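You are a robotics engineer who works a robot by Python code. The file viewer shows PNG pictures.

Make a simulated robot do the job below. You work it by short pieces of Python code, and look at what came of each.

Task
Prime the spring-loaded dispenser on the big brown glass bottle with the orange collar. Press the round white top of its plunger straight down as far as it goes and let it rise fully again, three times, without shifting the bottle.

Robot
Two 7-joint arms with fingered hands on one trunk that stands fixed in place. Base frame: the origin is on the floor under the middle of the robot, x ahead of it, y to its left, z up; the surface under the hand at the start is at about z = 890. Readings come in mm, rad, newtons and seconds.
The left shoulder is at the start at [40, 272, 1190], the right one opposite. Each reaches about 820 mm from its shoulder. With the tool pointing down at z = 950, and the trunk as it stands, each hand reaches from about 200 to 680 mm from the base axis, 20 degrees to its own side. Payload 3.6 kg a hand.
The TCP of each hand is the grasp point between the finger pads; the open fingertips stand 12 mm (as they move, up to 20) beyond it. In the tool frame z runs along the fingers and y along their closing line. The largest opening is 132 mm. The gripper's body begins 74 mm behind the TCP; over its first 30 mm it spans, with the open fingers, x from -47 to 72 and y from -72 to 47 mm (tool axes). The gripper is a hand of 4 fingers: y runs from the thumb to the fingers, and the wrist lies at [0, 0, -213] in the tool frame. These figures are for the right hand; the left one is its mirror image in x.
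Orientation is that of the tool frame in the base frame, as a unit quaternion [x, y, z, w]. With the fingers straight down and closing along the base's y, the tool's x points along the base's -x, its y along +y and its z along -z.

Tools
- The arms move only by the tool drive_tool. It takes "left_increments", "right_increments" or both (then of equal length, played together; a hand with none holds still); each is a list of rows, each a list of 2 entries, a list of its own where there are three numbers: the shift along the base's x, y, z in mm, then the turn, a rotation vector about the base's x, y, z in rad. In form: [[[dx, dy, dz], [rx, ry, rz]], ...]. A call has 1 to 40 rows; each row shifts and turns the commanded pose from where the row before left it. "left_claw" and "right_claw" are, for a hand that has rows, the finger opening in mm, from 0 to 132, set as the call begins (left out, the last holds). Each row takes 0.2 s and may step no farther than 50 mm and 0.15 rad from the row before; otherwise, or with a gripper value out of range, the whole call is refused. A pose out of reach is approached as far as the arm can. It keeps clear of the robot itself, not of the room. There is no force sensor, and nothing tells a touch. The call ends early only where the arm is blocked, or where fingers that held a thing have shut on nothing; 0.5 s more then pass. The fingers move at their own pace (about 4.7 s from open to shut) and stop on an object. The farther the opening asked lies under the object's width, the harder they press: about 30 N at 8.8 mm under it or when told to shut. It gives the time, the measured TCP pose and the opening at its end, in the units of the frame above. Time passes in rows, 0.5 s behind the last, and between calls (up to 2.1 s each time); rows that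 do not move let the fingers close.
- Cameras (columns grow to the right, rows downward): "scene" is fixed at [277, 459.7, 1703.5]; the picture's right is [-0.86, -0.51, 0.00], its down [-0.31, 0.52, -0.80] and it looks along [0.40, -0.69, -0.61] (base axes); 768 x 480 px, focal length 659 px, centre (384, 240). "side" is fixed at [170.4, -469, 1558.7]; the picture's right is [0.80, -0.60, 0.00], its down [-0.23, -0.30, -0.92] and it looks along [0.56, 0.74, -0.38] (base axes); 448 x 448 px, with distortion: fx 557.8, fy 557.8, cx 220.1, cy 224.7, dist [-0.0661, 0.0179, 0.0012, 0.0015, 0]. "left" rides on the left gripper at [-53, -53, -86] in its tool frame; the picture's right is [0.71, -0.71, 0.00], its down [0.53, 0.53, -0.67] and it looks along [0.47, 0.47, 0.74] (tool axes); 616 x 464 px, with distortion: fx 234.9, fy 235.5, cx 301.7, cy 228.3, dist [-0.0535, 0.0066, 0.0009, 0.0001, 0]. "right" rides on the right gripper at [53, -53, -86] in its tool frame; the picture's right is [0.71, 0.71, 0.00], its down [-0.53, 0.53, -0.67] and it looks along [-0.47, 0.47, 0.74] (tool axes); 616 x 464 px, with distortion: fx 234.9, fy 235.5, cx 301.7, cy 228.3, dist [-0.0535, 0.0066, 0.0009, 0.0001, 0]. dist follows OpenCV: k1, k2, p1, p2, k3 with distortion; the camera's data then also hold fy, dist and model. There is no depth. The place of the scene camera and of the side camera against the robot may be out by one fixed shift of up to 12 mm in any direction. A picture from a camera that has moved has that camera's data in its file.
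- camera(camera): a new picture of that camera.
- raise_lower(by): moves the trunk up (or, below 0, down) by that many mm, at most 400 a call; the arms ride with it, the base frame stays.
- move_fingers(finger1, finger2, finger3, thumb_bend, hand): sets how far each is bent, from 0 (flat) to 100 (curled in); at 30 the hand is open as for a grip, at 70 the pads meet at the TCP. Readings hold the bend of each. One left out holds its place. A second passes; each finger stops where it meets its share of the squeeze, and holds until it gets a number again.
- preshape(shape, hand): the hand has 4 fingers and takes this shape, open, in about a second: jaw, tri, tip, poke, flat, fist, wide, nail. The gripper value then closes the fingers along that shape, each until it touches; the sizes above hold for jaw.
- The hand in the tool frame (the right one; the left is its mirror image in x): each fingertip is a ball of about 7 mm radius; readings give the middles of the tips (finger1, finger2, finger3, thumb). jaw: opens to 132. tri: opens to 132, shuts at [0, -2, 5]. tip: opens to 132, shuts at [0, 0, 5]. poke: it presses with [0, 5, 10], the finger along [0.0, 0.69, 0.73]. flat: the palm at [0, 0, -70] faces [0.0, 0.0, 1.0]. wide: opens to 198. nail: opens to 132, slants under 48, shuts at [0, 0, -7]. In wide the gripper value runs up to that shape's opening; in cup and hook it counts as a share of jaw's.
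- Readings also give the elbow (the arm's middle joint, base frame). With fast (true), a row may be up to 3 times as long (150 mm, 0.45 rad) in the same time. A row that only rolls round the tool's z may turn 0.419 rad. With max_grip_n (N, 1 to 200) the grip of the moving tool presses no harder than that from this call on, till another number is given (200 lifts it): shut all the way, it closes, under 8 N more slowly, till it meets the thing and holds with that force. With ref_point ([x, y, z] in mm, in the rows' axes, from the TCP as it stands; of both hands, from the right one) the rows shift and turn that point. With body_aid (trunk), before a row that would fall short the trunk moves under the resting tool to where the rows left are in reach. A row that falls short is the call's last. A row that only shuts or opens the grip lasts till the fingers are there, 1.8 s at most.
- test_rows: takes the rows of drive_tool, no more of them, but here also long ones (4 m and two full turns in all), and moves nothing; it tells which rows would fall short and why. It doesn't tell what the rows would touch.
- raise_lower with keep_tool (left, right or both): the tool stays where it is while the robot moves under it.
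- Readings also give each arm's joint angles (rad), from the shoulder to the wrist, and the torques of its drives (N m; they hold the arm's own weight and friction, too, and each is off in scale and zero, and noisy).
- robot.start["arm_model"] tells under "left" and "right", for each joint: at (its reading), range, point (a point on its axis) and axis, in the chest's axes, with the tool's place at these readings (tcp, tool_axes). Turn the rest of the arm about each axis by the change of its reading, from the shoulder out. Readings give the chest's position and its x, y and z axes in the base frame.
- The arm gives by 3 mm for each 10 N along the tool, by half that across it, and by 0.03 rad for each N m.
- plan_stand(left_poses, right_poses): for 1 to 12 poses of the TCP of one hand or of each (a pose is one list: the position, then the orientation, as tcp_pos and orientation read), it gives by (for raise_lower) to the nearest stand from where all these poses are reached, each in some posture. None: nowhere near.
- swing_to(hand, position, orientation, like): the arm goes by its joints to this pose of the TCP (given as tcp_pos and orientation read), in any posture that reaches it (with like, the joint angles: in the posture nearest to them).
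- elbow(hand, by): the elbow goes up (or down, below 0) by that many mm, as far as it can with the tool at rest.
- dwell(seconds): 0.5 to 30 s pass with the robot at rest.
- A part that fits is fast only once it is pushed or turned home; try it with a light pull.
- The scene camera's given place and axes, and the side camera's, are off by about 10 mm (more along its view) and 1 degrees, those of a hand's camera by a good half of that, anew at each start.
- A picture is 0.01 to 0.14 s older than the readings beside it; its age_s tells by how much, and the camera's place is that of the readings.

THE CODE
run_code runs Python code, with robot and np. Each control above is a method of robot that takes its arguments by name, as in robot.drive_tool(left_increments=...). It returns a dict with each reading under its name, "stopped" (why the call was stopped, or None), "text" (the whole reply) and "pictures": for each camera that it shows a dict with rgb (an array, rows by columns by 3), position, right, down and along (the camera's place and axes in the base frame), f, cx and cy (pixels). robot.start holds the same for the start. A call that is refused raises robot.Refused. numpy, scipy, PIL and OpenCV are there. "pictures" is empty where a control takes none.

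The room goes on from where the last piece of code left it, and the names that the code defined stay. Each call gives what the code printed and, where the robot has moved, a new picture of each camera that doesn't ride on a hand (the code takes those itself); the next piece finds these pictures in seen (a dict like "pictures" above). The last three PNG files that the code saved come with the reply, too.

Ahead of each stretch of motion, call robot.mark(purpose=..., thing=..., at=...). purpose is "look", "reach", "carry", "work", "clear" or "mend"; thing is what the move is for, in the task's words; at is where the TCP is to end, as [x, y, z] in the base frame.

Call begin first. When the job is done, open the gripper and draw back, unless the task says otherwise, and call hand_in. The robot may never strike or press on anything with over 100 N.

Request:
begin()

```text
The code runs in /workdir/runs/start0.
clock: 0.0
left_tcp_pos: [444.5, 192.0, 1348.8]
left_orientation: [0.0, 1.0, 0.0, 0.0]
left_width: 132.0
left_shape: jaw
left_bend: [30.0, 30.0, 30.0, 30.0]
left_fingertips: [[-73.3, -0.6, 5.0], [-0.2, 73.6, 4.3], [72.5, -0.2, 5.4], [0.6, -73.1, 4.7]]
left_joint angles: [2.407, 0.838, -1.686, 0.991, -0.829, 2.011, -0.857]
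left_joint torques: [11.75, 1.83, 2.89, -1.17, -0.02, -0.05, -0.13]
left_elbow: [237.9, 337.0, 1423.6]
right_tcp_pos: [483.2, -195.0, 1349.8]
right_orientation: [0.0, 1.0, 0.0, -0.001]
right_width: 131.9
right_shape: jaw
right_bend: [30.0, 30.0, 30.0, 30.0]
right_fingertips: [[71.9, 0.5, 5.6], [0.4, 71.5, 5.0], [-72.1, 0.5, 5.1], [0.1, -73.0, 4.8]]
right_joint angles: [2.426, 0.679, -1.946, 0.693, -0.721, 2.012, 2.051]
right_joint torques: [13.77, 2.63, 3.77, -0.71, 0.13, 0.05, 0.1]
right_elbow: [250.4, -292.8, 1419.6]
trunk travel left (down, up): [-433.0, 243.0]
chest position: [5.6, 0.5, 1156.0]
chest axes: [[0.9996, 0.0003, -0.0269], [-0.0003, 1.0, 0.0], [0.0269, 0.0, 0.9996]]
at 0 s; pictures: scene, side
```

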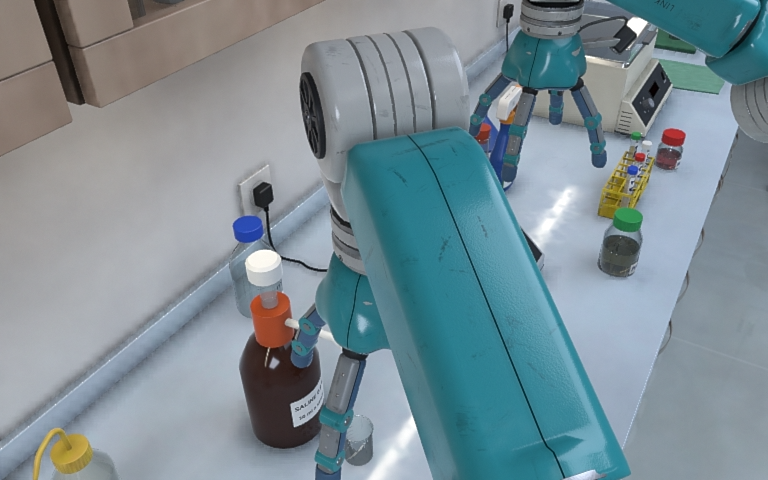

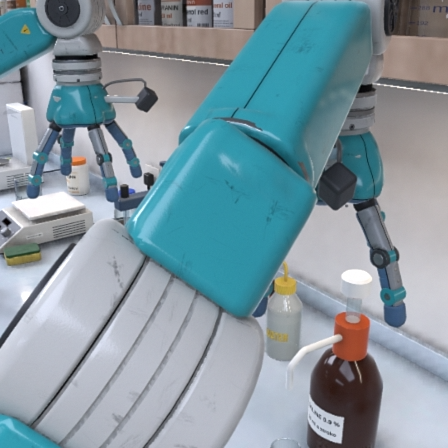

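```python
from PIL import Image
import cv2
pics={}
for c in ['scene','side','left','right']:
    r=robot.camera(camera=c)
    p=r['pictures'][c]; pics[c]=p
    print(c,{k:v for k,v in p.items() if k!='rgb'})
Image.fromarray(pics['left']['rgb']).resize((1232,928),Image.LANCZOS).save('left.png')
Image.fromarray(pics['right']['rgb']).resize((1232,928),Image.LANCZOS).save('right.png')
a=Image.fromarray(pics['scene']['rgb']).crop((200,220,400,480)).resize((800,1040),Image.LANCZOS)
b=Image.fromarray(pics['side']['rgb']).crop((248,240,448,448)).resize((1000,1040),Image.LANCZOS)
im=Image.new('RGB',(1800,1040));im.paste(a,(0,0));im.paste(b,(800,0));im.save('fx.png')
print(robot.start['arm_model'])
```

```text
scene {'position': array([ 277. ,  459.7, 1703.5]), 'right': array([-0.8615, -0.5077,  0.    ]), 'down': array([-0.3076,  0.5219, -0.7956]), 'along': array([ 0.404 , -0.6854, -0.6058]), 'f': 659.4, 'cx': 384.0, 'cy': 240.0, 'age_s': 0.027}
side {'position': array([ 170.4, -469. , 1558.7]), 'right': array([ 0.7982, -0.6024,  0.    ]), 'down': array([-0.2291, -0.3035, -0.9249]), 'along': array([ 0.5572,  0.7382, -0.3803]), 'f': 557.8, 'cx': 220.1, 'cy': 224.7, 'fy': 557.8, 'dist': array([-0.0661,  0.0179,  0.0012,  0.0015,  0.    ]), 'model': 'radial', 'age_s': 0.047}
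left {'position': array([ 498.6,  139.9, 1435.2]), 'right': array([-0.7057, -0.7085,  0.002 ]), 'down': array([-0.5263,  0.526 ,  0.668 ]), 'along': array([-0.4743,  0.4703, -0.7442]), 'f': 234.9, 'cx': 301.7, 'cy': 228.3, 'fy': 235.5, 'dist': array([-0.0535,  0.0066,  0.0009,  0.0001,  0.    ]), 'model': 'radial', 'age_s': 0.033}
right {'position': array([ 429. , -247.8, 1433.3]), 'right': array([-7.078e-01,  7.065e-01, -2.000e-04]), 'down': array([0.525 , 0.5261, 0.669 ]), 'along': array([ 0.4727,  0.4733, -0.7433]), 'f': 234.9, 'cx': 301.7, 'cy': 228.3, 'fy': 235.5, 'dist': array([-0.0535,  0.0066,  0.0009,  0.0001,  0.    ]), 'model': 'radial', 'age_s': 0.052}
{'left': {'at': [2.40611, 0.83776, -1.68669, 0.99152, -0.82955, 2.01132, -0.85678], 'range': [[-1.15192, 2.96706], [-0.40143, 2.56563], [-2.56563, 2.56563], [0.03491, 2.51327], [-2.86234, 2.86234], [-2.00713, 2.00713], [-3.00197, 3.00197]], 'point': [[18.9, 214.6, 1.5], [32.4, 272.3, 34.9], [86.2, 300.4, 106.1], [224.4, 339.9, 273.2], [293.6, 307.2, 332.2], [425.3, 191.4, 419.4], [426.8, 191.3, 364.4]], 'axis': [[0.0003, -0.9553, -0.2955], [-0.7421, -0.1983, 0.6403], [-0.5755, -0.3012, -0.7603], [0.6974, 0.3048, -0.6486], [-0.6725, 0.5913, -0.4451], [0.6537, 0.7565, 0.0174], [-0.0272, 0.0005, 0.9996]], 'slides': [False, False, False, False, False, False, False], 'tcp': [431.1, 191.2, 206.6], 'tool_axes': [[-0.9996, -0.0012, -0.0272], [-0.0012, 1.0, -0.0005], [0.0272, -0.0005, -0.9996]]}, 'right': {'at': [2.42513, 0.67981, -1.94622, 0.6922, -0.72117, 2.01167, 2.05041], 'range': [[-1.15192, 2.96706], [-0.40143, 2.56563], [-2.56563, 2.56563], [0.03491, 2.51327], [-2.86234, 2.86234], [-2.00713, 2.00713], [-3.00197, 3.00197]], 'point': [[18.9, -214.6, 1.5], [32.1, -272.2, 35.2], [89.1, -286.0, 108.1], [236.8, -293.9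, 271.4], [309.7, -276.8, 332.6], [464.4, -195.1, 420.5], [466.0, -195.1, 365.5]], 'axis': [[-0.0003, -0.9553, 0.2955], [0.7547, -0.1941, -0.6267], [0.6092, -0.1472, 0.7792], [-0.6129, 0.5361, 0.5805], [0.7901, 0.4173, 0.449], [-0.4613, 0.8872, -0.0126], [0.0279, 0.0003, -0.9996]], 'slides': [False, False, False, False, False, False, False], 'tcp': [470.4, -195.0, 207.7], 'tool_axes': [[-0.9996, 0.0, -0.0279], [0.0, 1.0, 0.0003], [0.0279, 0.0003, -0.9996]]}}
at 0 s; pictures: left.png, right.png, fx.png
```

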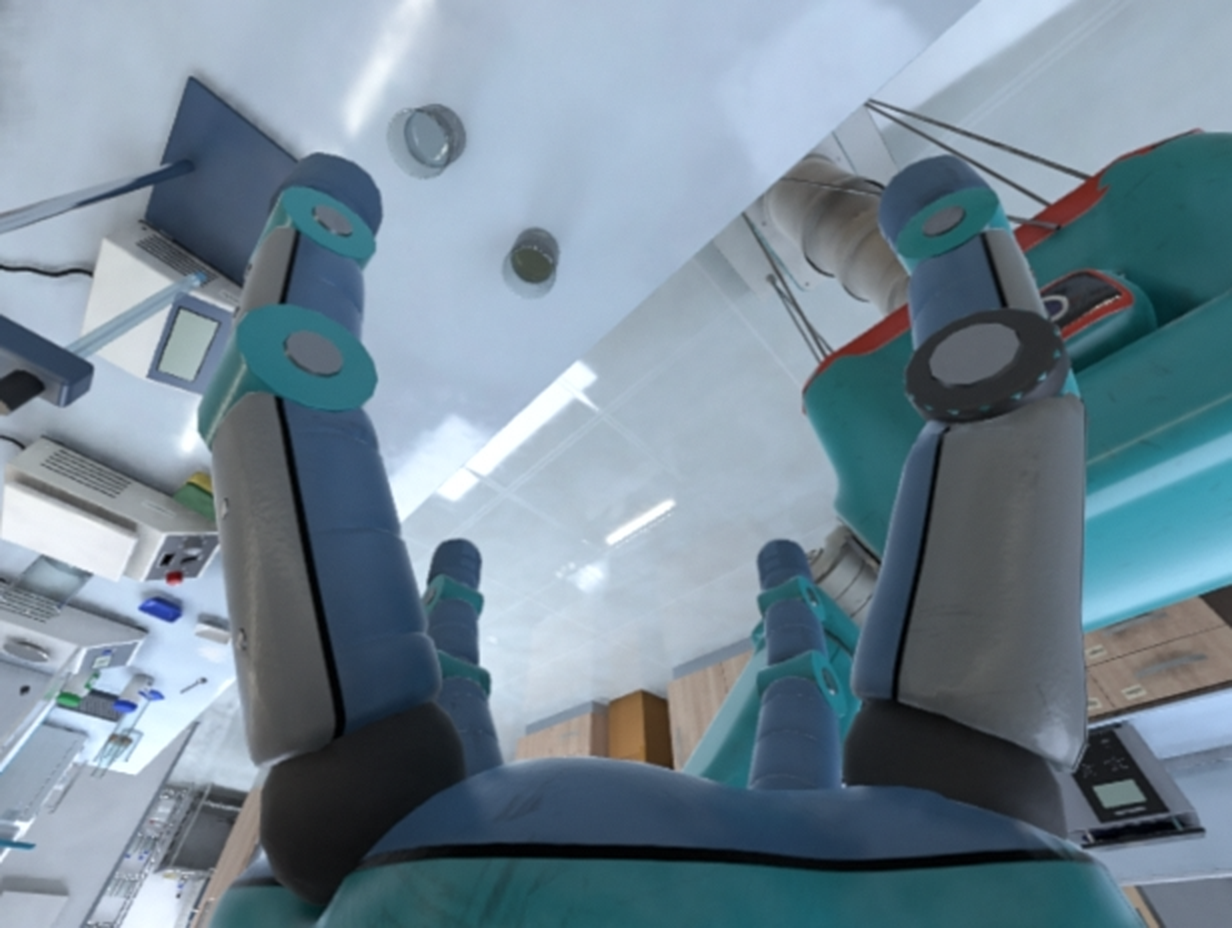

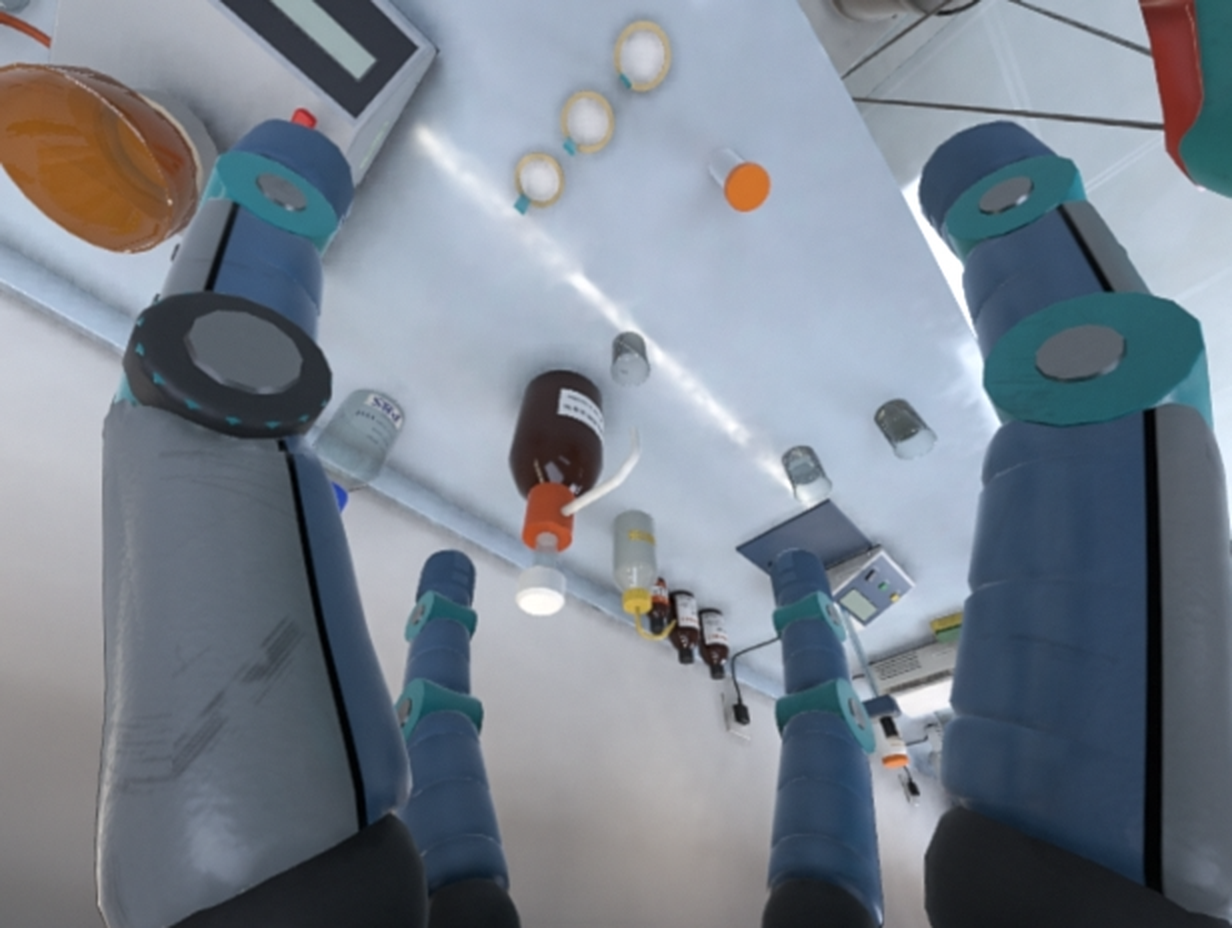

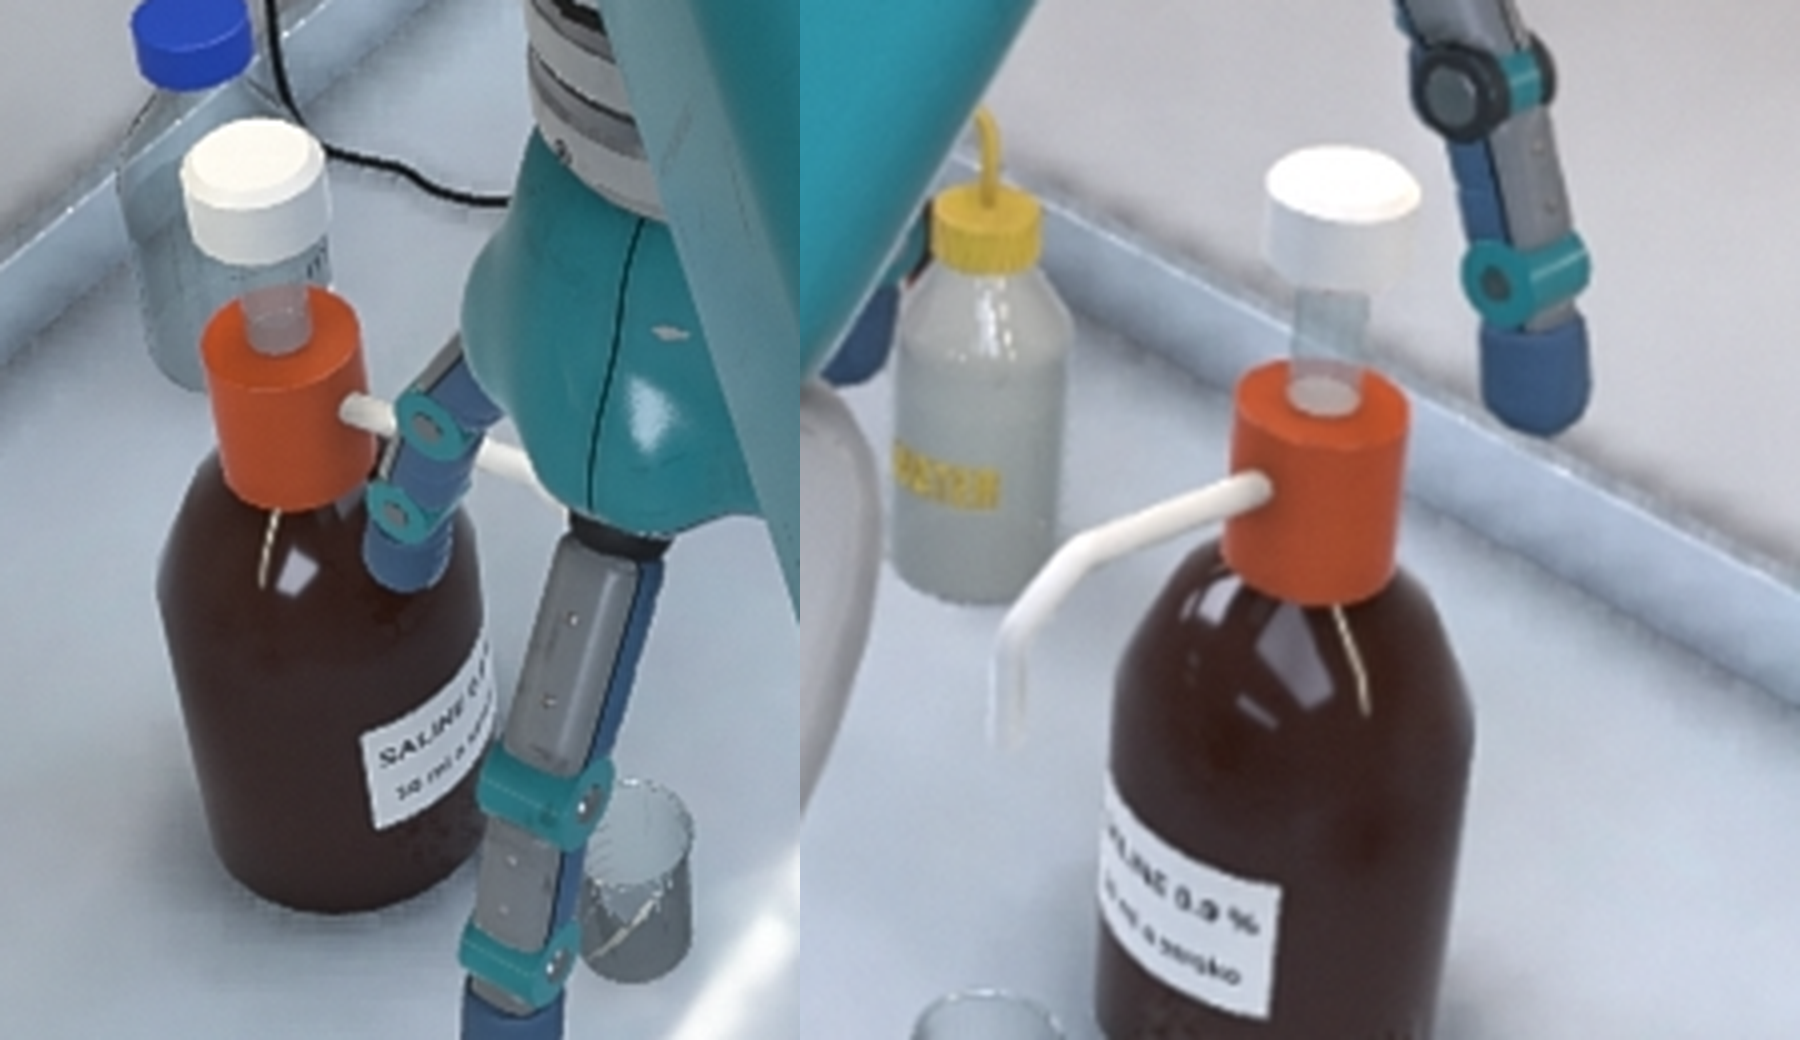

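```python
def ray(p,uv):
    K=np.array([[p['f'],0,p['cx']],[0,p.get('fy',p['f']),p['cy']],[0,0,1]])
    d=np.array(p.get('dist',np.zeros(5)),float)
    x,y=cv2.undistortPoints(np.array([[uv]],float),K,d)[0,0]
    v=np.array(p['right'])*x+np.array(p['down'])*y+np.array(p['along'])
    return np.array(p['position'],float),v/np.linalg.norm(v)
def proj(p,X):
    X=np.atleast_2d(np.array(X,float))-p['position']
    Xc=X@np.array([p['right'],p['down'],p['along']]).T
    K=np.array([[p['f'],0,p['cx']],[0,p.get('fy',p['f']),p['cy']],[0,0,1]])
    d=np.array(p.get('dist',np.zeros(5)),float)
    return cv2.projectPoints(Xc,np.zeros(3),np.zeros(3),K,d)[0][:,0]
def tri(obs):
    A=np.zeros((3,3));b=np.zeros(3);rs=[ray(p,uv) for p,uv in obs]
    for o,v in rs:
        M=np.eye(3)-np.outer(v,v);A+=M;b+=M@o
    X=np.linalg.solve(A,b)
    return X.round(1),[round(float(np.linalg.norm(np.cross(X-o,v))),1) for o,v in rs]
S,D,R_,L_=pics['scene'],pics['side'],pics['right'],pics['left']
top=[(S,(263.2,259.7)),(D,(356.2,275.9)),(R_,(269.7,300))]
print('top',tri(top),tri(top[:2]),tri(top[1:]),tri(top[::2]))
col=[(S,(269.8,303.5)),(D,(352,319.8)),(R_,(273,267))]
print('collar top',tri(col),tri(col[:2]))
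print('spout',tri([(D,(289,388)),(R_,(317.5,214))]))
print('beaker rim',tri([(S,(358.5,427)),(D,(285.5,447)),(R_,(315,184.5))]))
def crop(p,box,s):
    return Image.fromarray(p['rgb']).crop(box).resize(((box[2]-box[0])*s,(box[3]-box[1])*s),Image.BICUBIC)
crop(R_,(230,150,350,320),7).save('a.png')
# fingertips projected
from scipy.spatial.transform import Rotation as Rot
st=robot.start
print([k for k in st])
from PIL import ImageDraw
ims=[]
for p in (S,D):
    im=Image.fromarray(p['rgb']).resize((p['rgb'].shape[1]*2,p['rgb'].shape[0]*2),Image.BICUBIC);dr=ImageDraw.Draw(im)
    for h in('left','right'):
        T=Rot.from_quat(st[h+'_orientation']).apply(st[h+'_fingertips'])+st[h+'_tcp_pos']
        for u,v in proj(p,T):
            u=(u+.5)*2;v=(v+.5)*2
            dr.ellipse((u-3,v-3,u+3,v+3),outline='red')
    ims.append(im)
ims[0].save('b.png');ims[1].save('c.png')
```

```text
top (array([ 742.1,  -19.2, 1191.6]), [12.0, 7.8, 10.0]) (array([ 742.9,  -22.8, 1184.9]), [8.3, 8.3]) (array([ 860.4,   65.9, 1117.5]), [3.2, 3.2]) (array([ 736.7,  -14.9, 1194.4]), [9.8, 9.8])
collar top (array([ 742.8,  -19.4, 1116.4]), [12.3, 8.4, 8.0]) (array([ 742.9,  -22.4, 1111.3]), [9.5, 9.5])
spout (array([ 620.2,  -20.8, 1057.9]), [7.3, 7.3])
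beaker rim (array([613.8, -19.7, 943.5]), [15.7, 13.4, 6.3])
['stopped', 'text', 'clock', 'left_tcp_pos', 'left_orientation', 'left_width', 'left_shape', 'left_bend', 'left_fingertips', 'left_joint angles', 'left_joint torques', 'left_elbow', 'right_tcp_pos', 'right_orientation', 'right_width', 'right_shape', 'right_bend', 'right_fingertips', 'right_joint angles', 'right_joint torques', 'right_elbow', 'trunk travel left (down, up)', 'chest position', 'chest axes', 'pictures', 'arm_model']
at 0 s; pictures: a.png, b.png, c.png
```

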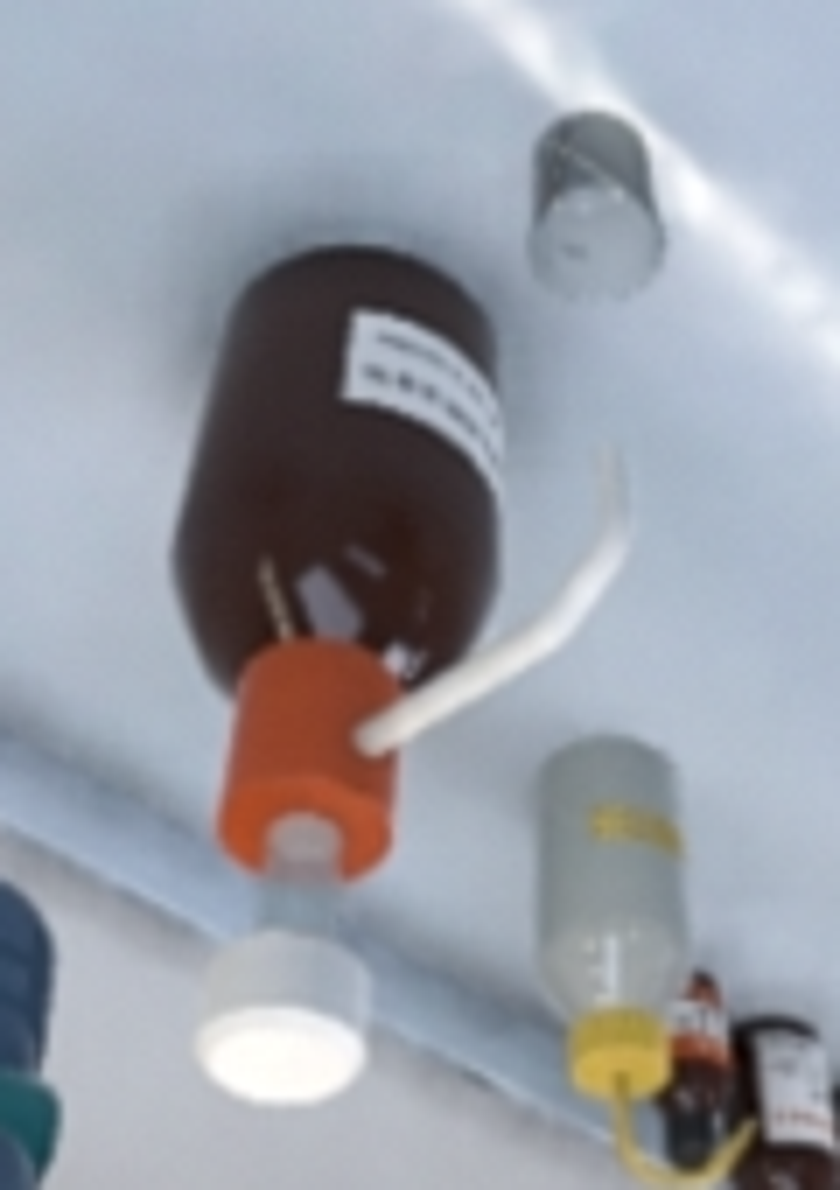

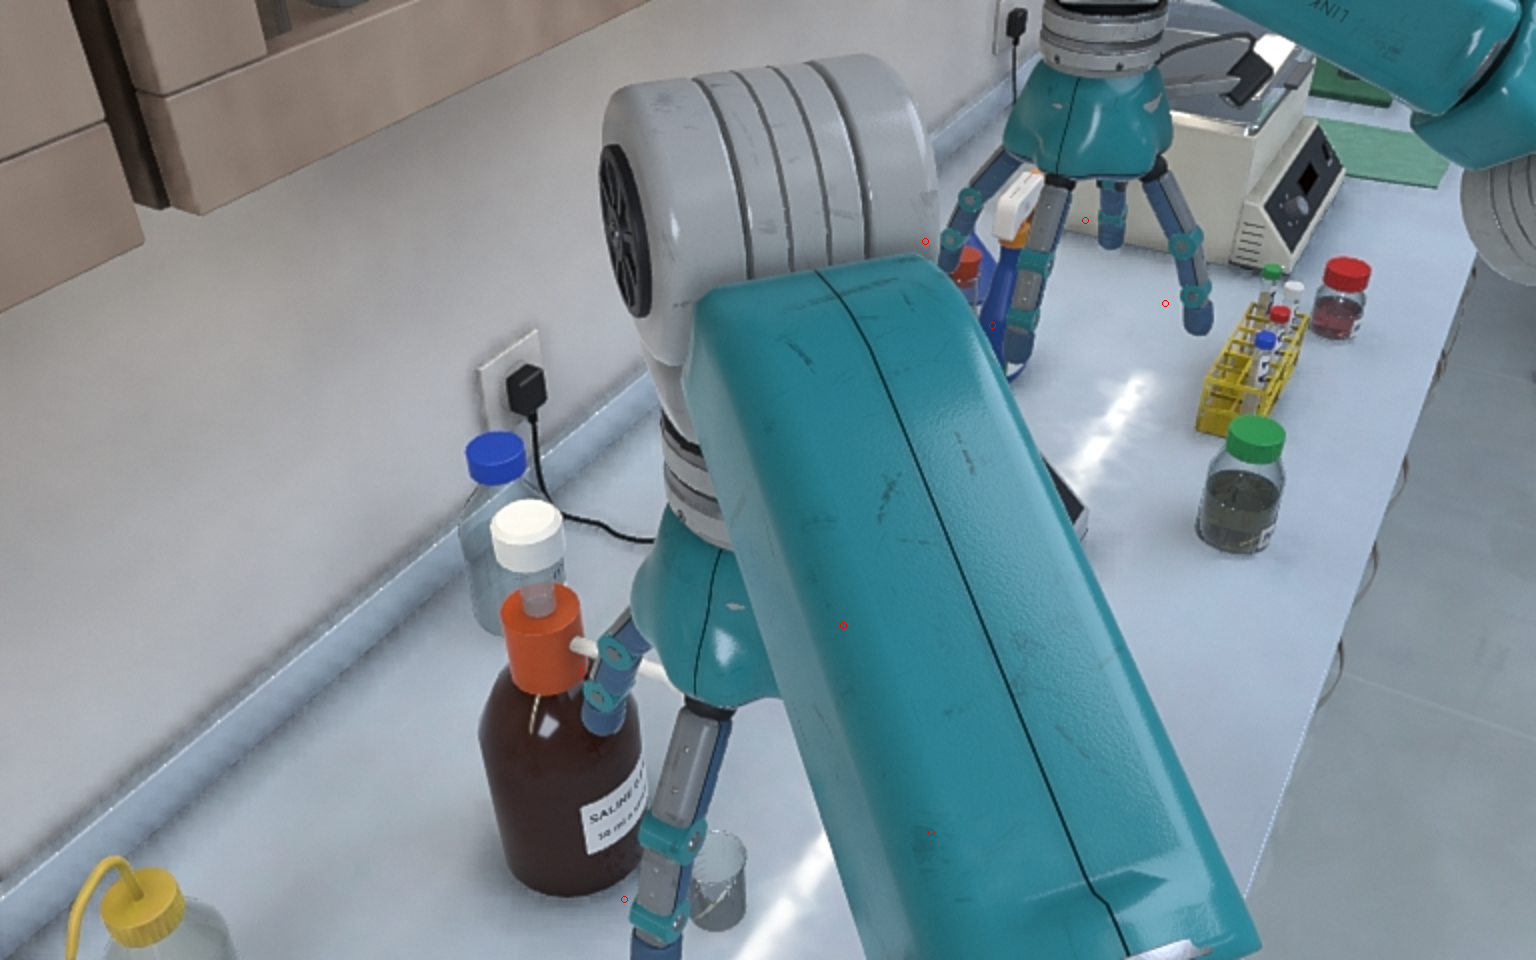

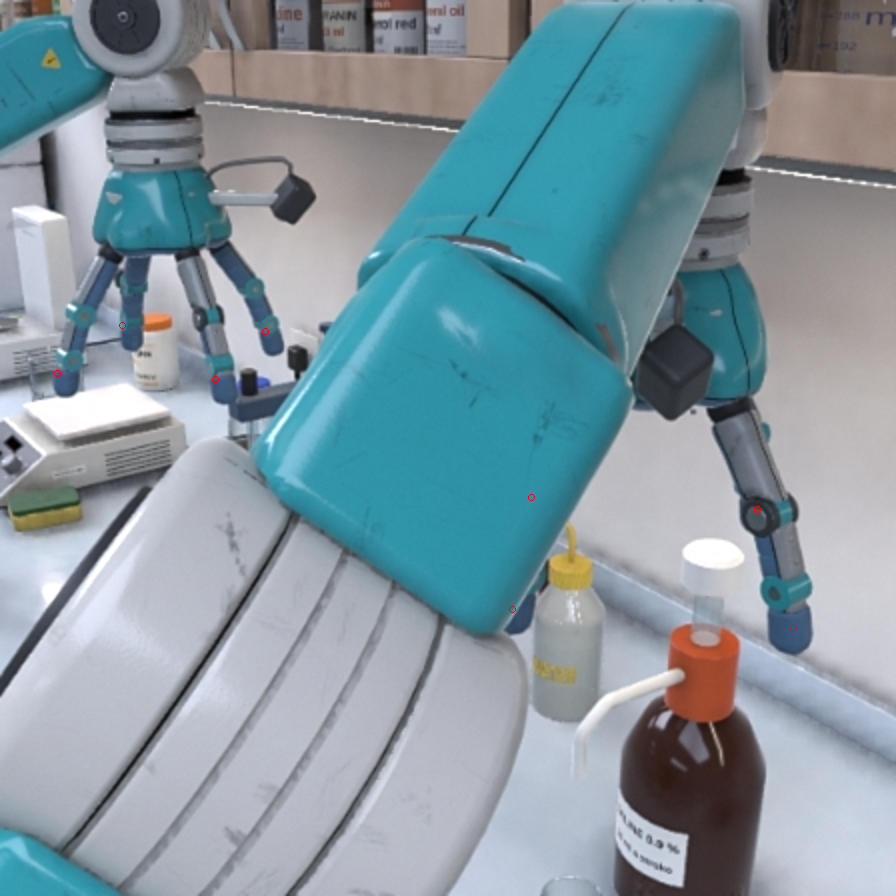

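```python
def gcrop(p,box,s,step=10):
    im=crop(p,box,s);dr=ImageDraw.Draw(im)
    for u in range((box[0]//step+1)*step,box[2],step):
        x=(u-box[0]+.5)*s;dr.line((x,0,x,8),fill='red');dr.text((x+2,8),str(u),fill='red')
        for v in range((box[1]//step+1)*step,box[3],step):
            y=(v-box[1]+.5)*s;dr.ellipse((x-1,y-1,x+1,y+1),fill='red')
    for v in range((box[1]//step+1)*step,box[3],step):
        y=(v-box[1]+.5)*s;dr.line((0,y,8,y),fill='red');dr.text((10,y-5),str(v),fill='red')
    return im
def hcat(ims):
    W=sum(i.width for i in ims);H=max(i.height for i in ims);o=Image.new('RGB',(W,H));x=0
    for i in ims:o.paste(i,(x,0));x+=i.width
    return o
hcat([gcrop(S,(460,90,620,200),6),gcrop(D,(15,140,155,215),6)]).save('a.png')
def ori(az,tilt,roll=0):
    # tool z leans from straight down by tilt toward azimuth az; roll 0: tool y points down/back
    az,tilt,roll=np.radians([az,tilt,roll])
    h=np.array([np.cos(az),np.sin(az),0]);dn=np.array([0,0,-1.])
    z=h*np.sin(tilt)+dn*np.cos(tilt);y=-h*np.cos(tilt)+dn*np.sin(tilt);x=np.cross(y,z)
    return Rot.from_matrix(np.array([x,y,z]).T)*Rot.from_rotvec([0,0,roll])
for tilt in (0,30,43,50,55,60,70,80):
    q=ori(20,tilt).as_quat().tolist()
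    try:
        r=robot.plan_stand(right_poses=[[735,-20,1215]+q,[735,-20,1140]+q])
        print(tilt,r['text'])
    except Exception as e: print(tilt,e)
```

```text
0 by: None
30 by: None
43 by: None
50 by: None
55 by: 100.0
60 by: 0.0
70 by: 0.0
80 by: 0.0
at 0 s; pictures: scene, side, a.png
```

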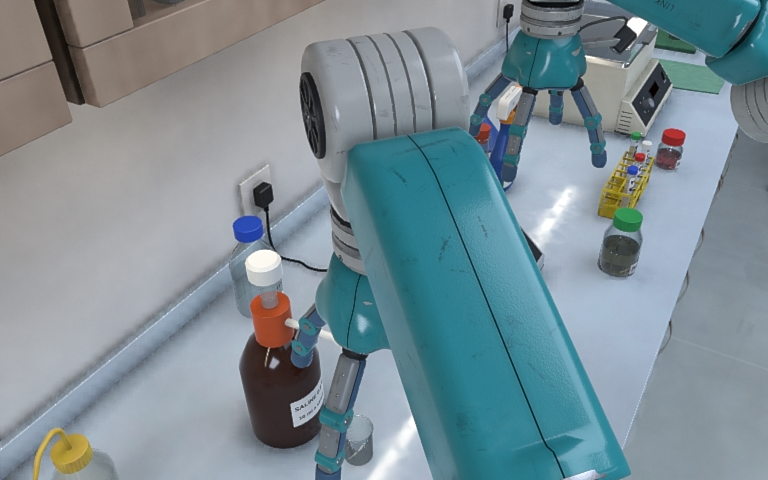

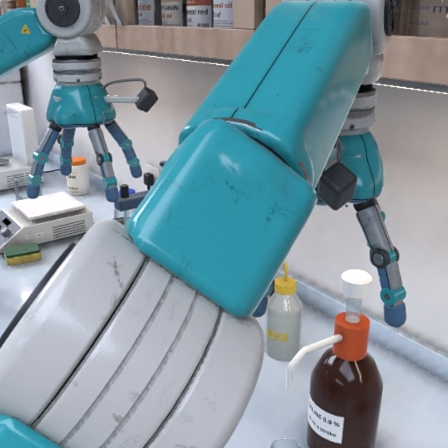

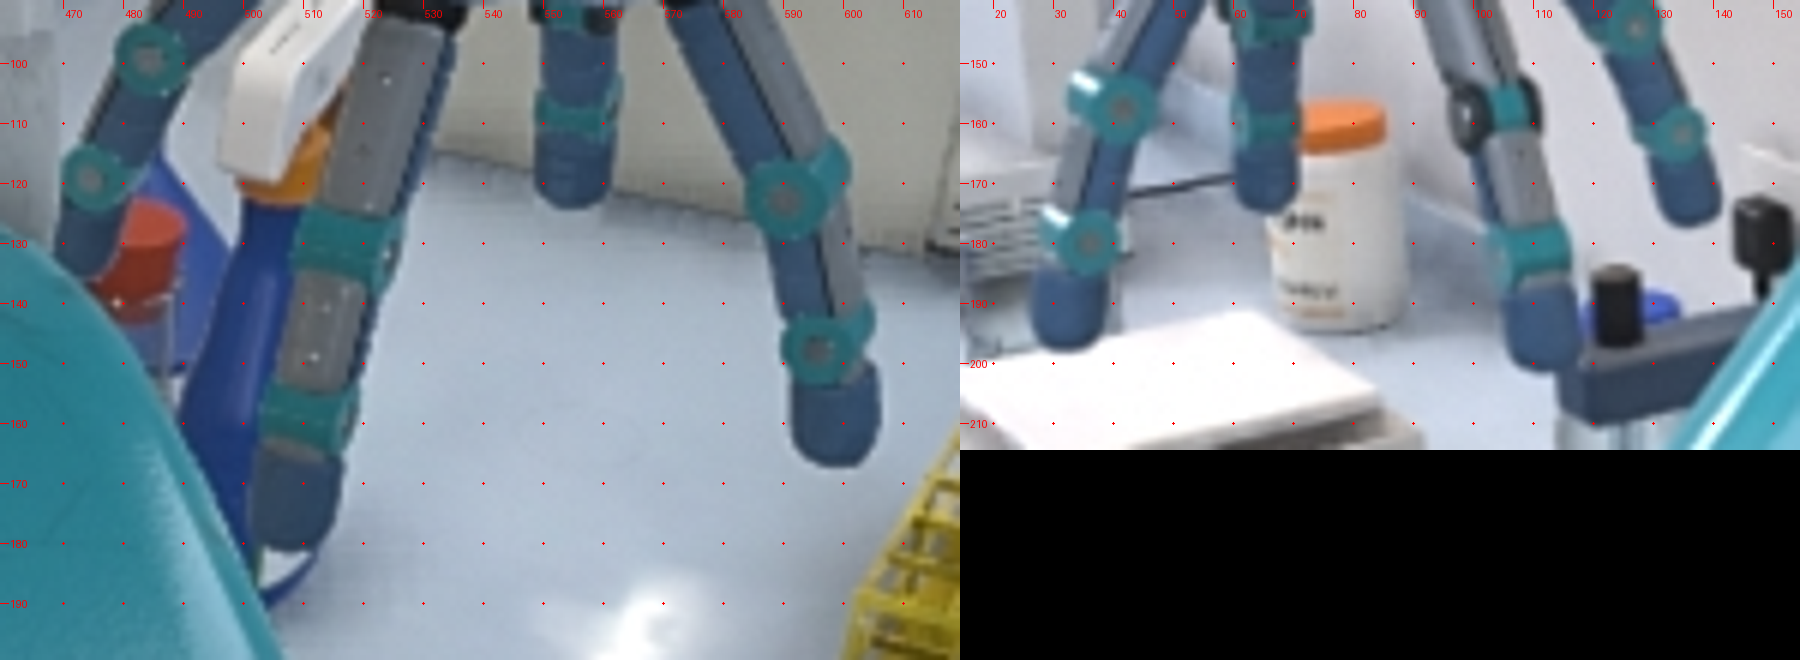

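```python
from scipy.optimize import least_squares
def corr(p,d):
    # d: shift (camera axes), rotvec (camera axes)
    A=np.array([p['right'],p['down'],p['along']]).T
    A2=A@Rot.from_rotvec(d[3:]).as_matrix()
    q=dict(p);q['position']=p['position']+A@d[:3];q['right'],q['down'],q['along']=A2.T
    return q
Lp=np.array(st['left_tcp_pos']);Rp=np.array(st['right_tcp_pos'])
def ft(P,dx,dy,r=72.7): return P+np.array([dx*r,dy*r,-5])
known=[('scene',S,ft(Rp,-1,0),(599,160.3),1),('scene',S,ft(Rp,0,1),(508,174.3),1),('scene',S,ft(Rp,1,0),(474,129.8),1.3),('scene',S,ft(Rp,0,-1),(555,118.3),1),
('scene',S,ft(Lp,1,0),(301.3,357.3),1.3),
('side',D,ft(Lp,-1,0),(32.3,192.3),1),('side',D,ft(Lp,0,1),(65.7,170),1),('side',D,ft(Lp,0,-1),(111.7,195.7),1),('side',D,ft(Lp,1,0),(136,172.3),1),
('side',D,ft(Rp,0,-1),(394.7,317),1.3),
('right',R_,ft(Rp,1,0),(223.5,287),2),('right',R_,ft(Rp,0,1),(398.5,286),2)]
shared={'top':[('scene',S,(263.2,259.7)),('side',D,(356.2,275.5)),('right',R_,(269.7,300.7))],
'col':[('scene',S,(269.8,303.5)),('side',D,(352,320.2)),('right',R_,(273.3,268))],
'beak':[('scene',S,(358.5,427)),('side',D,(285.5,447)),('right',R_,(314.8,184))],
'root':[('scene',S,(288,322)),('side',D,(338.5,337)),('right',R_,(282.5,255))],
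'ycap':[('scene',S,(69.5,447.5)),('side',D,(285.3,281)),('right',R_,(318,302))],
'spout':[('side',D,(289,388)),('right',R_,(316.7,213.5))]}
cams=['scene','side','right']
def solve():
    names=list(shared)
    x0=np.r_[np.zeros(18),np.concatenate([tri([(p,uv) for c,p,uv in shared[n]])[0] for n in names])]
    def res(x):
        dd={c:x[6*i:6*i+6] for i,c in enumerate(cams)};r=[]
        for c in cams:
            k=.55 if c=='right' else 1
            r+=list(dd[c][:3]/(np.array([7,7,11])*k*(0.7 if c=='right' else 1)))+list(dd[c][3:]/(0.012*k))
        for c,p,X,uv,s in known: r+=list((proj(corr(p,dd[c]),X)[0]-uv)/s)
        for i,n in enumerate(names):
            for c,p,uv in shared[n]: r+=list((proj(corr(p,dd[c]),x[18+3*i:21+3*i])[0]-uv)/0.7)
        r+=list((x[18:20]-x[21:23])/0.5)
        return np.array(r)
    s=least_squares(res,x0,x_scale='jac')
    sd=np.sqrt(np.diag(np.linalg.inv(s.jac.T@s.jac)))
    dd={c:s.x[6*i:6*i+6] for i,c in enumerate(cams)}
    print('cost',s.cost,len(s.fun)-len(s.x))
    for c in cams:print(c,dd[c].round(4))
    P={}
    for i,n in enumerate(names):P[n]=s.x[18+3*i:21+3*i];print(n,P[n].round(1),sd[18+3*i:21+3*i].round(1))
    return dd,P
np.set_printoptions(suppress=True,precision=3)
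dd,P=solve()
Sc,Dc,Rc=corr(S,dd['scene']),corr(D,dd['side']),corr(R_,dd['right'])
def onplane(p,uv,ax,val):
    o,v=ray(p,uv);return o+v*(val-o[ax])/v[ax]
print('wall foot',onplane(Sc,(100,403),2,890),onplane(Sc,(300,228),2,890),onplane(Dc,(420,370),2,890))
for x in (700,750,800,850): print('shelf low edge',onplane(Sc,(102,107),0,x),onplane(Sc,(320,2),0,x),onplane(Dc,(440,92),0,x),onplane(Dc,(110,51),0,x))
print('beaker base',onplane(Sc,(358.5,454),2,890))
```

```text
cost 13.42596494367284 42
scene [-4.214 -7.081 16.044  0.011 -0.011  0.01 ]
side [ 0.862  0.258 -9.651  0.011 -0.006  0.003]
right [-5.216  0.478 11.487  0.001 -0.005  0.004]
top [ 748.7  -20.9 1197.8] [2.2 1.5 1.9]
col [ 748.8  -20.9 1124.2] [2.3 1.5 2.4]
beak [621.7 -22.7 953.2] [2.3 1.9 3.4]
root [ 722.   -20.7 1104.9] [2.3 1.6 2.5]
ycap [ 854.2  232.8 1051. ] [4.1 3.  3.8]
spout [ 622.2  -23.3 1061.7] [4.3 4.2 5.6]
wall foot [1022.114  101.158  890.   ] [1030.855 -431.12   890.   ] [1022.014   14.366  890.   ]
shelf low edge [ 700.     168.887 1490.687] [ 700.    -110.095 1492.301] [ 700.    -145.006 1476.824] [ 700.     620.223 1473.497]
shelf low edge [ 750.     135.011 1465.277] [ 750.    -177.935 1467.087] [ 750.    -113.967 1468.841] [ 750.     722.866 1465.203]
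shelf low edge [ 800.     101.135 1439.866] [ 800.    -245.774 1441.873] [ 800.     -82.928 1460.859] [ 800.     825.509 1456.909]
shelf low edge [ 850.      67.26  1414.456] [ 850.    -313.613 1416.659] [ 850.     -51.889 1452.876] [ 850.     928.152 1448.616]
beaker base [624.225 -22.61  890.   ]
at 0 s; pictures: none, as the robot has not moved
```

```python
robot.mark(purpose='reach',thing='round white top of the plunger',at=[748,-21,1235])
r=robot.preshape(shape='poke',hand='right')
print(r['text'])
cur=r
def path(p0,R0,p1,R1,n,ease=True):
    s=np.linspace(0,1,n+1)
    if ease:s=0.5*s+0.5*(3*s**2-2*s**3)
    rv=(R1*R0.inv()).as_rotvec();dp=np.array(p1,float)-np.array(p0,float)
    return [[(dp*d).tolist(),(rv*d).tolist()] for d in np.diff(s)]
for tilt in (60,65,70,75):
    q=ori(19.5,tilt).as_quat().tolist()
    print(tilt,robot.plan_stand(right_poses=[[746,-21,1235]+q,[746,-21,1150]+q])['text'])
    rows=path(cur['right_tcp_pos'],Rot.from_quat(cur['right_orientation']),[746,-21,1235],ori(19.5,tilt),20)+[[[0,0,-17],[0,0,0]]]*5
    print(robot.test_rows(right_increments=rows)['text'])
p=robot.camera(camera='right')['pictures']['right']
Image.fromarray(p['rgb']).resize((1232,928),Image.LANCZOS).save('right.png')
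p=robot.camera(camera='scene')['pictures']['scene']
gcrop(p,(440,0,660,210),5).save('a.png')
```

```text
clock: 1.6
left_tcp_pos: [444.6, 191.6, 1348.9]
left_orientation: [0.0, 1.0, 0.0, -0.001]
left_width: 132.0
left_shape: jaw
left_bend: [30.0, 30.0, 30.0, 30.0]
left_fingertips: [[-73.3, -0.6, 5.0], [-0.2, 73.6, 4.3], [72.5, -0.2, 5.4], [0.6, -73.1, 4.7]]
left_joint angles: [2.405, 0.836, -1.686, 0.99, -0.829, 2.012, -0.857]
left_joint torques: [12.04, 1.79, 2.97, -1.58, 0.03, 0.0, -0.07]
left_elbow: [239.2, 339.7, 1422.4]
right_tcp_pos: [483.2, -195.2, 1349.8]
right_orientation: [0.0, 1.0, 0.0, -0.001]
right_width: 0.0
right_shape: poke
right_bend: [77.0, 77.0, 77.0, 93.0]
right_fingertips: [[17.9, 0.2, -25.3], [0.2, 17.8, -25.5], [-18.3, -0.5, -24.6], [-0.2, 2.1, 5.5]]
right_joint angles: [2.424, 0.679, -1.946, 0.689, -0.721, 2.012, 2.049]
right_joint torques: [13.72, 2.73, 3.67, -0.38, 0.12, 0.11, 0.11]
right_elbow: [250.4, -292.8, 1419.6]
trunk travel left (down, up): [-433.0, 243.0]
chest position: [5.6, 0.5, 1156.0]
chest axes: [[0.9996, 0.0003, -0.0269], [-0.0003, 1.0, 0.0], [0.0269, 0.0, 0.9996]]
60 by: 100.0
every row is in reach
right fingertips at the last pose, as now bent (base frame): [[731.0, -45.0, 1163.0], [716.0, -31.0, 1149.0], [719.0, -11.0, 1163.0], [748.0, -20.0, 1146.0]]
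65 by: 100.0
every row is in reach
right fingertips at the last pose, as now bent (base frame): [[730.0, -45.0, 1161.0], [716.0, -31.0, 1146.0], [718.0, -11.0, 1161.0], [749.0, -19.0, 1146.0]]
70 by: 0.0
every row is in reach
right fingertips at the last pose, as now bent (base frame): [[729.0, -45.0, 1159.0], [717.0, -31.0, 1143.0], [717.0, -12.0, 1159.0], [749.0, -19.0, 1147.0]]
75 by: 0.0
every row is in reach
right fingertips at the last pose, as now bent (base frame): [[728.0, -46.0, 1157.0], [717.0, -31.0, 1141.0], [716.0, -12.0, 1157.0], [749.0, -19.0, 1147.0]]
at 2 s; pictures: scene, side, right.png, a.png
```

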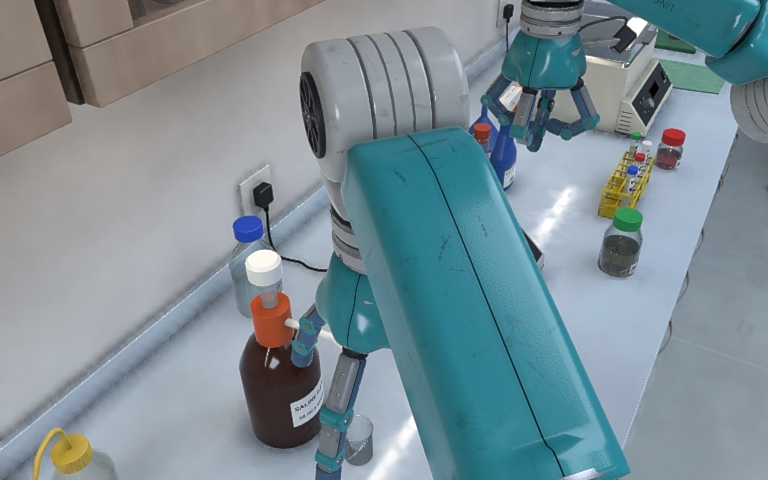

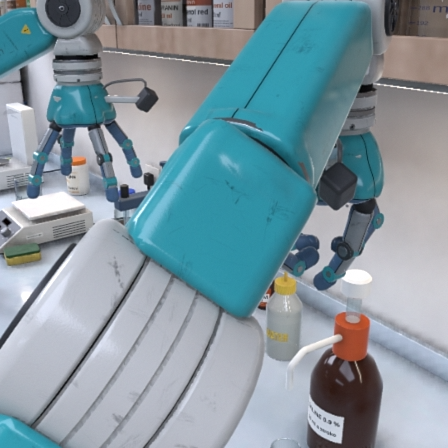

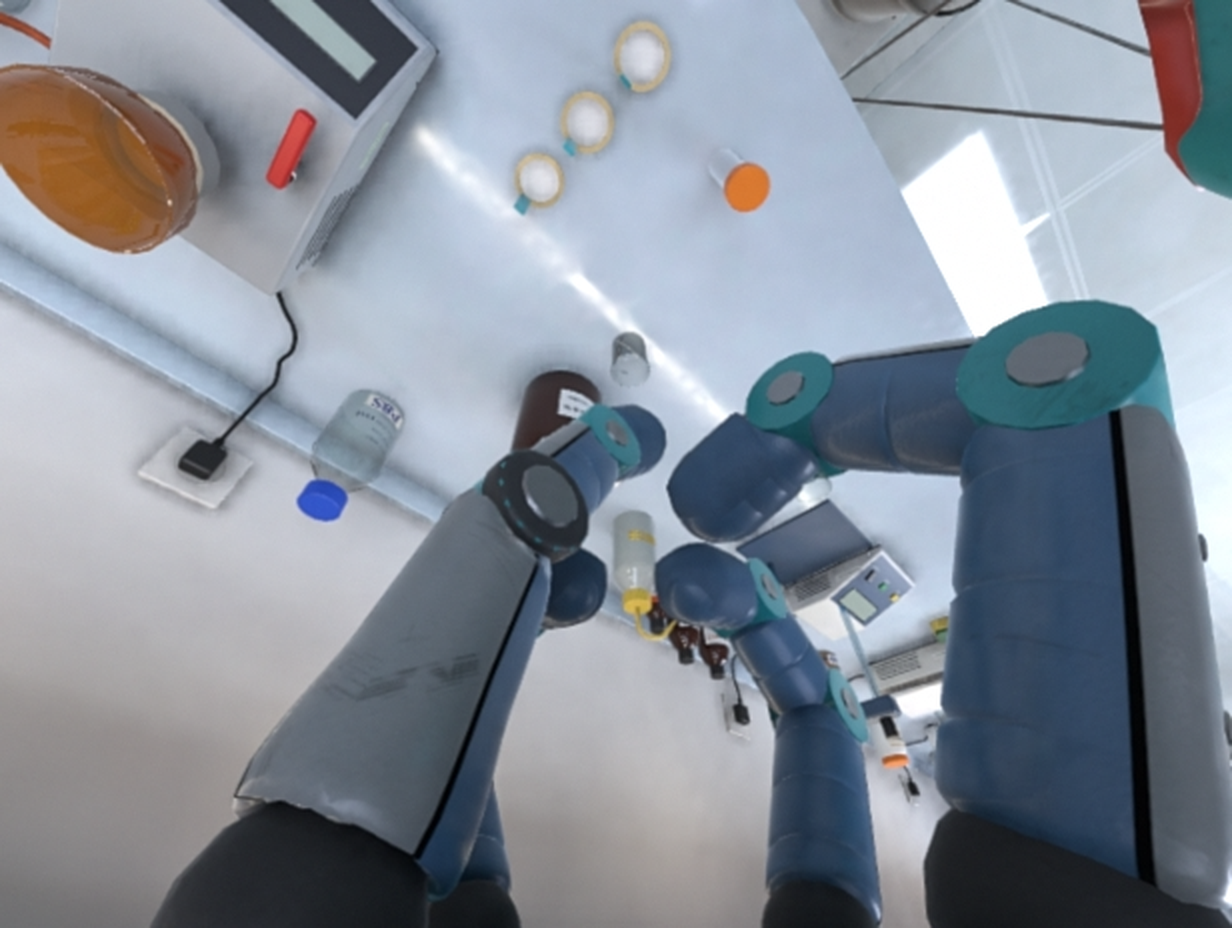

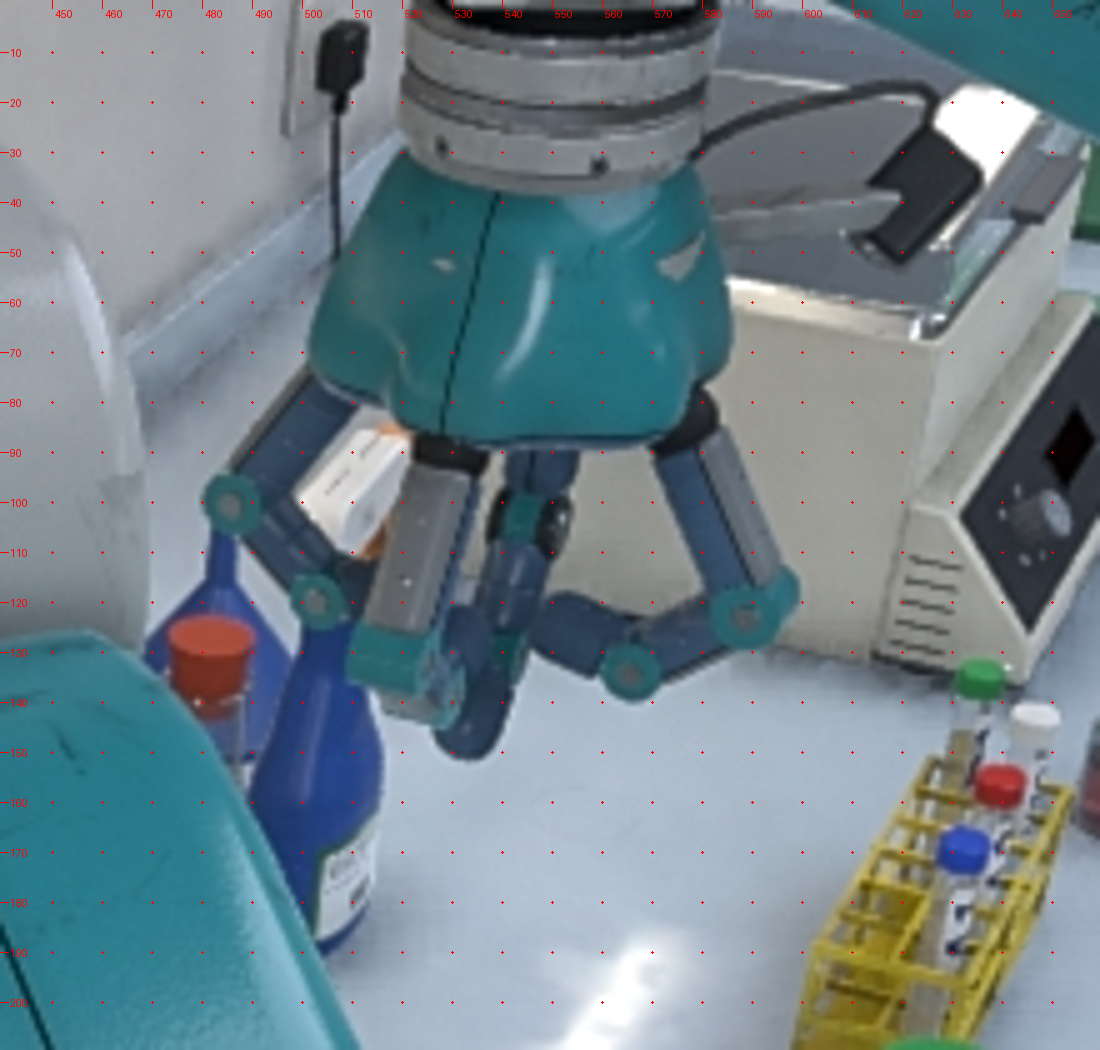

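```python
Rt=ori(19.5,60)
tgt=[742.5,-23,1234]
rows=path(cur['right_tcp_pos'],Rot.from_quat(cur['right_orientation']),tgt,Rt,19)
print(max(np.linalg.norm(r[1]) for r in rows))
robot.mark(purpose='reach',thing='round white top of the plunger',at=tgt)
cur=robot.drive_tool(right_increments=rows)
print(cur['text'])
def snap():
    return {c:robot.camera(camera=c)['pictures'][c] for c in ('scene','side','right')}
def tips(r): return Rot.from_quat(r['right_orientation']).apply(r['right_fingertips'])+r['right_tcp_pos']
def show(s):
    Image.fromarray(s['right']['rgb']).resize((1232,928),Image.LANCZOS).save('right.png')
    hcat([gcrop(s['scene'],(220,190,350,360),6),gcrop(s['side'],(270,210,400,380),6)]).save('a.png')
hov=cur;sh=snap();show(sh);print(tips(cur))
print(proj(Sc,tips(cur)),proj(Dc,tips(cur)))
```

```text
0.1378018072361074
clock: 6.7
left_tcp_pos: [444.6, 191.6, 1349.0]
left_orientation: [0.0, 1.0, 0.0, -0.001]
left_width: 132.0
left_shape: jaw
left_bend: [30.0, 30.0, 30.0, 30.0]
left_fingertips: [[-73.3, -0.6, 5.0], [-0.2, 73.6, 4.3], [72.5, -0.2, 5.4], [0.6, -73.1, 4.7]]
left_joint angles: [2.405, 0.836, -1.686, 0.99, -0.829, 2.012, -0.857]
left_joint torques: [12.01, 1.22, 2.99, -1.56, 0.03, -0.01, -0.11]
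left_elbow: [239.6, 339.5, 1422.1]
right_tcp_pos: [743.0, -24.4, 1235.7]
right_orientation: [0.707, -0.499, 0.289, -0.409]
right_width: 0.0
right_shape: poke
right_bend: [76.0, 77.0, 76.0, 91.0]
right_fingertips: [[19.2, -0.1, -26.5], [0.6, 19.1, -27.4], [-19.9, -0.3, -27.5], [-0.1, 0.5, 5.5]]
right_joint angles: [2.049, 0.435, -1.778, 0.761, -1.398, 0.648, 0.56]
right_joint torques: [17.1, 5.13, 4.74, -0.8, -0.01, -0.38, 0.06]
right_elbow: [328.8, -246.5, 1313.2]
right joints allow a turn about the tool's z of: [2.793, -3.491]
trunk travel left (down, up): [-433.0, 243.0]
chest position: [5.6, 0.4, 1156.0]
chest axes: [[0.9996, 0.0001, -0.0268], [-0.0001, 1.0, 0.0001], [0.0268, -0.0001, 0.9996]]
[[ 727.82   -50.161 1248.998]
 [ 711.847  -36.104 1232.791]
 [ 714.009  -13.573 1249.652]
 [ 747.226  -22.794 1232.526]]
[[286.863 218.195]
 [291.743 238.993]
 [276.982 236.827]
 [261.429 236.245]] [[366.279 253.559]
 [349.301 263.999]
 [338.779 246.847]
 [358.823 254.236]]
at 7 s; pictures: scene, side, right.png, a.png
```

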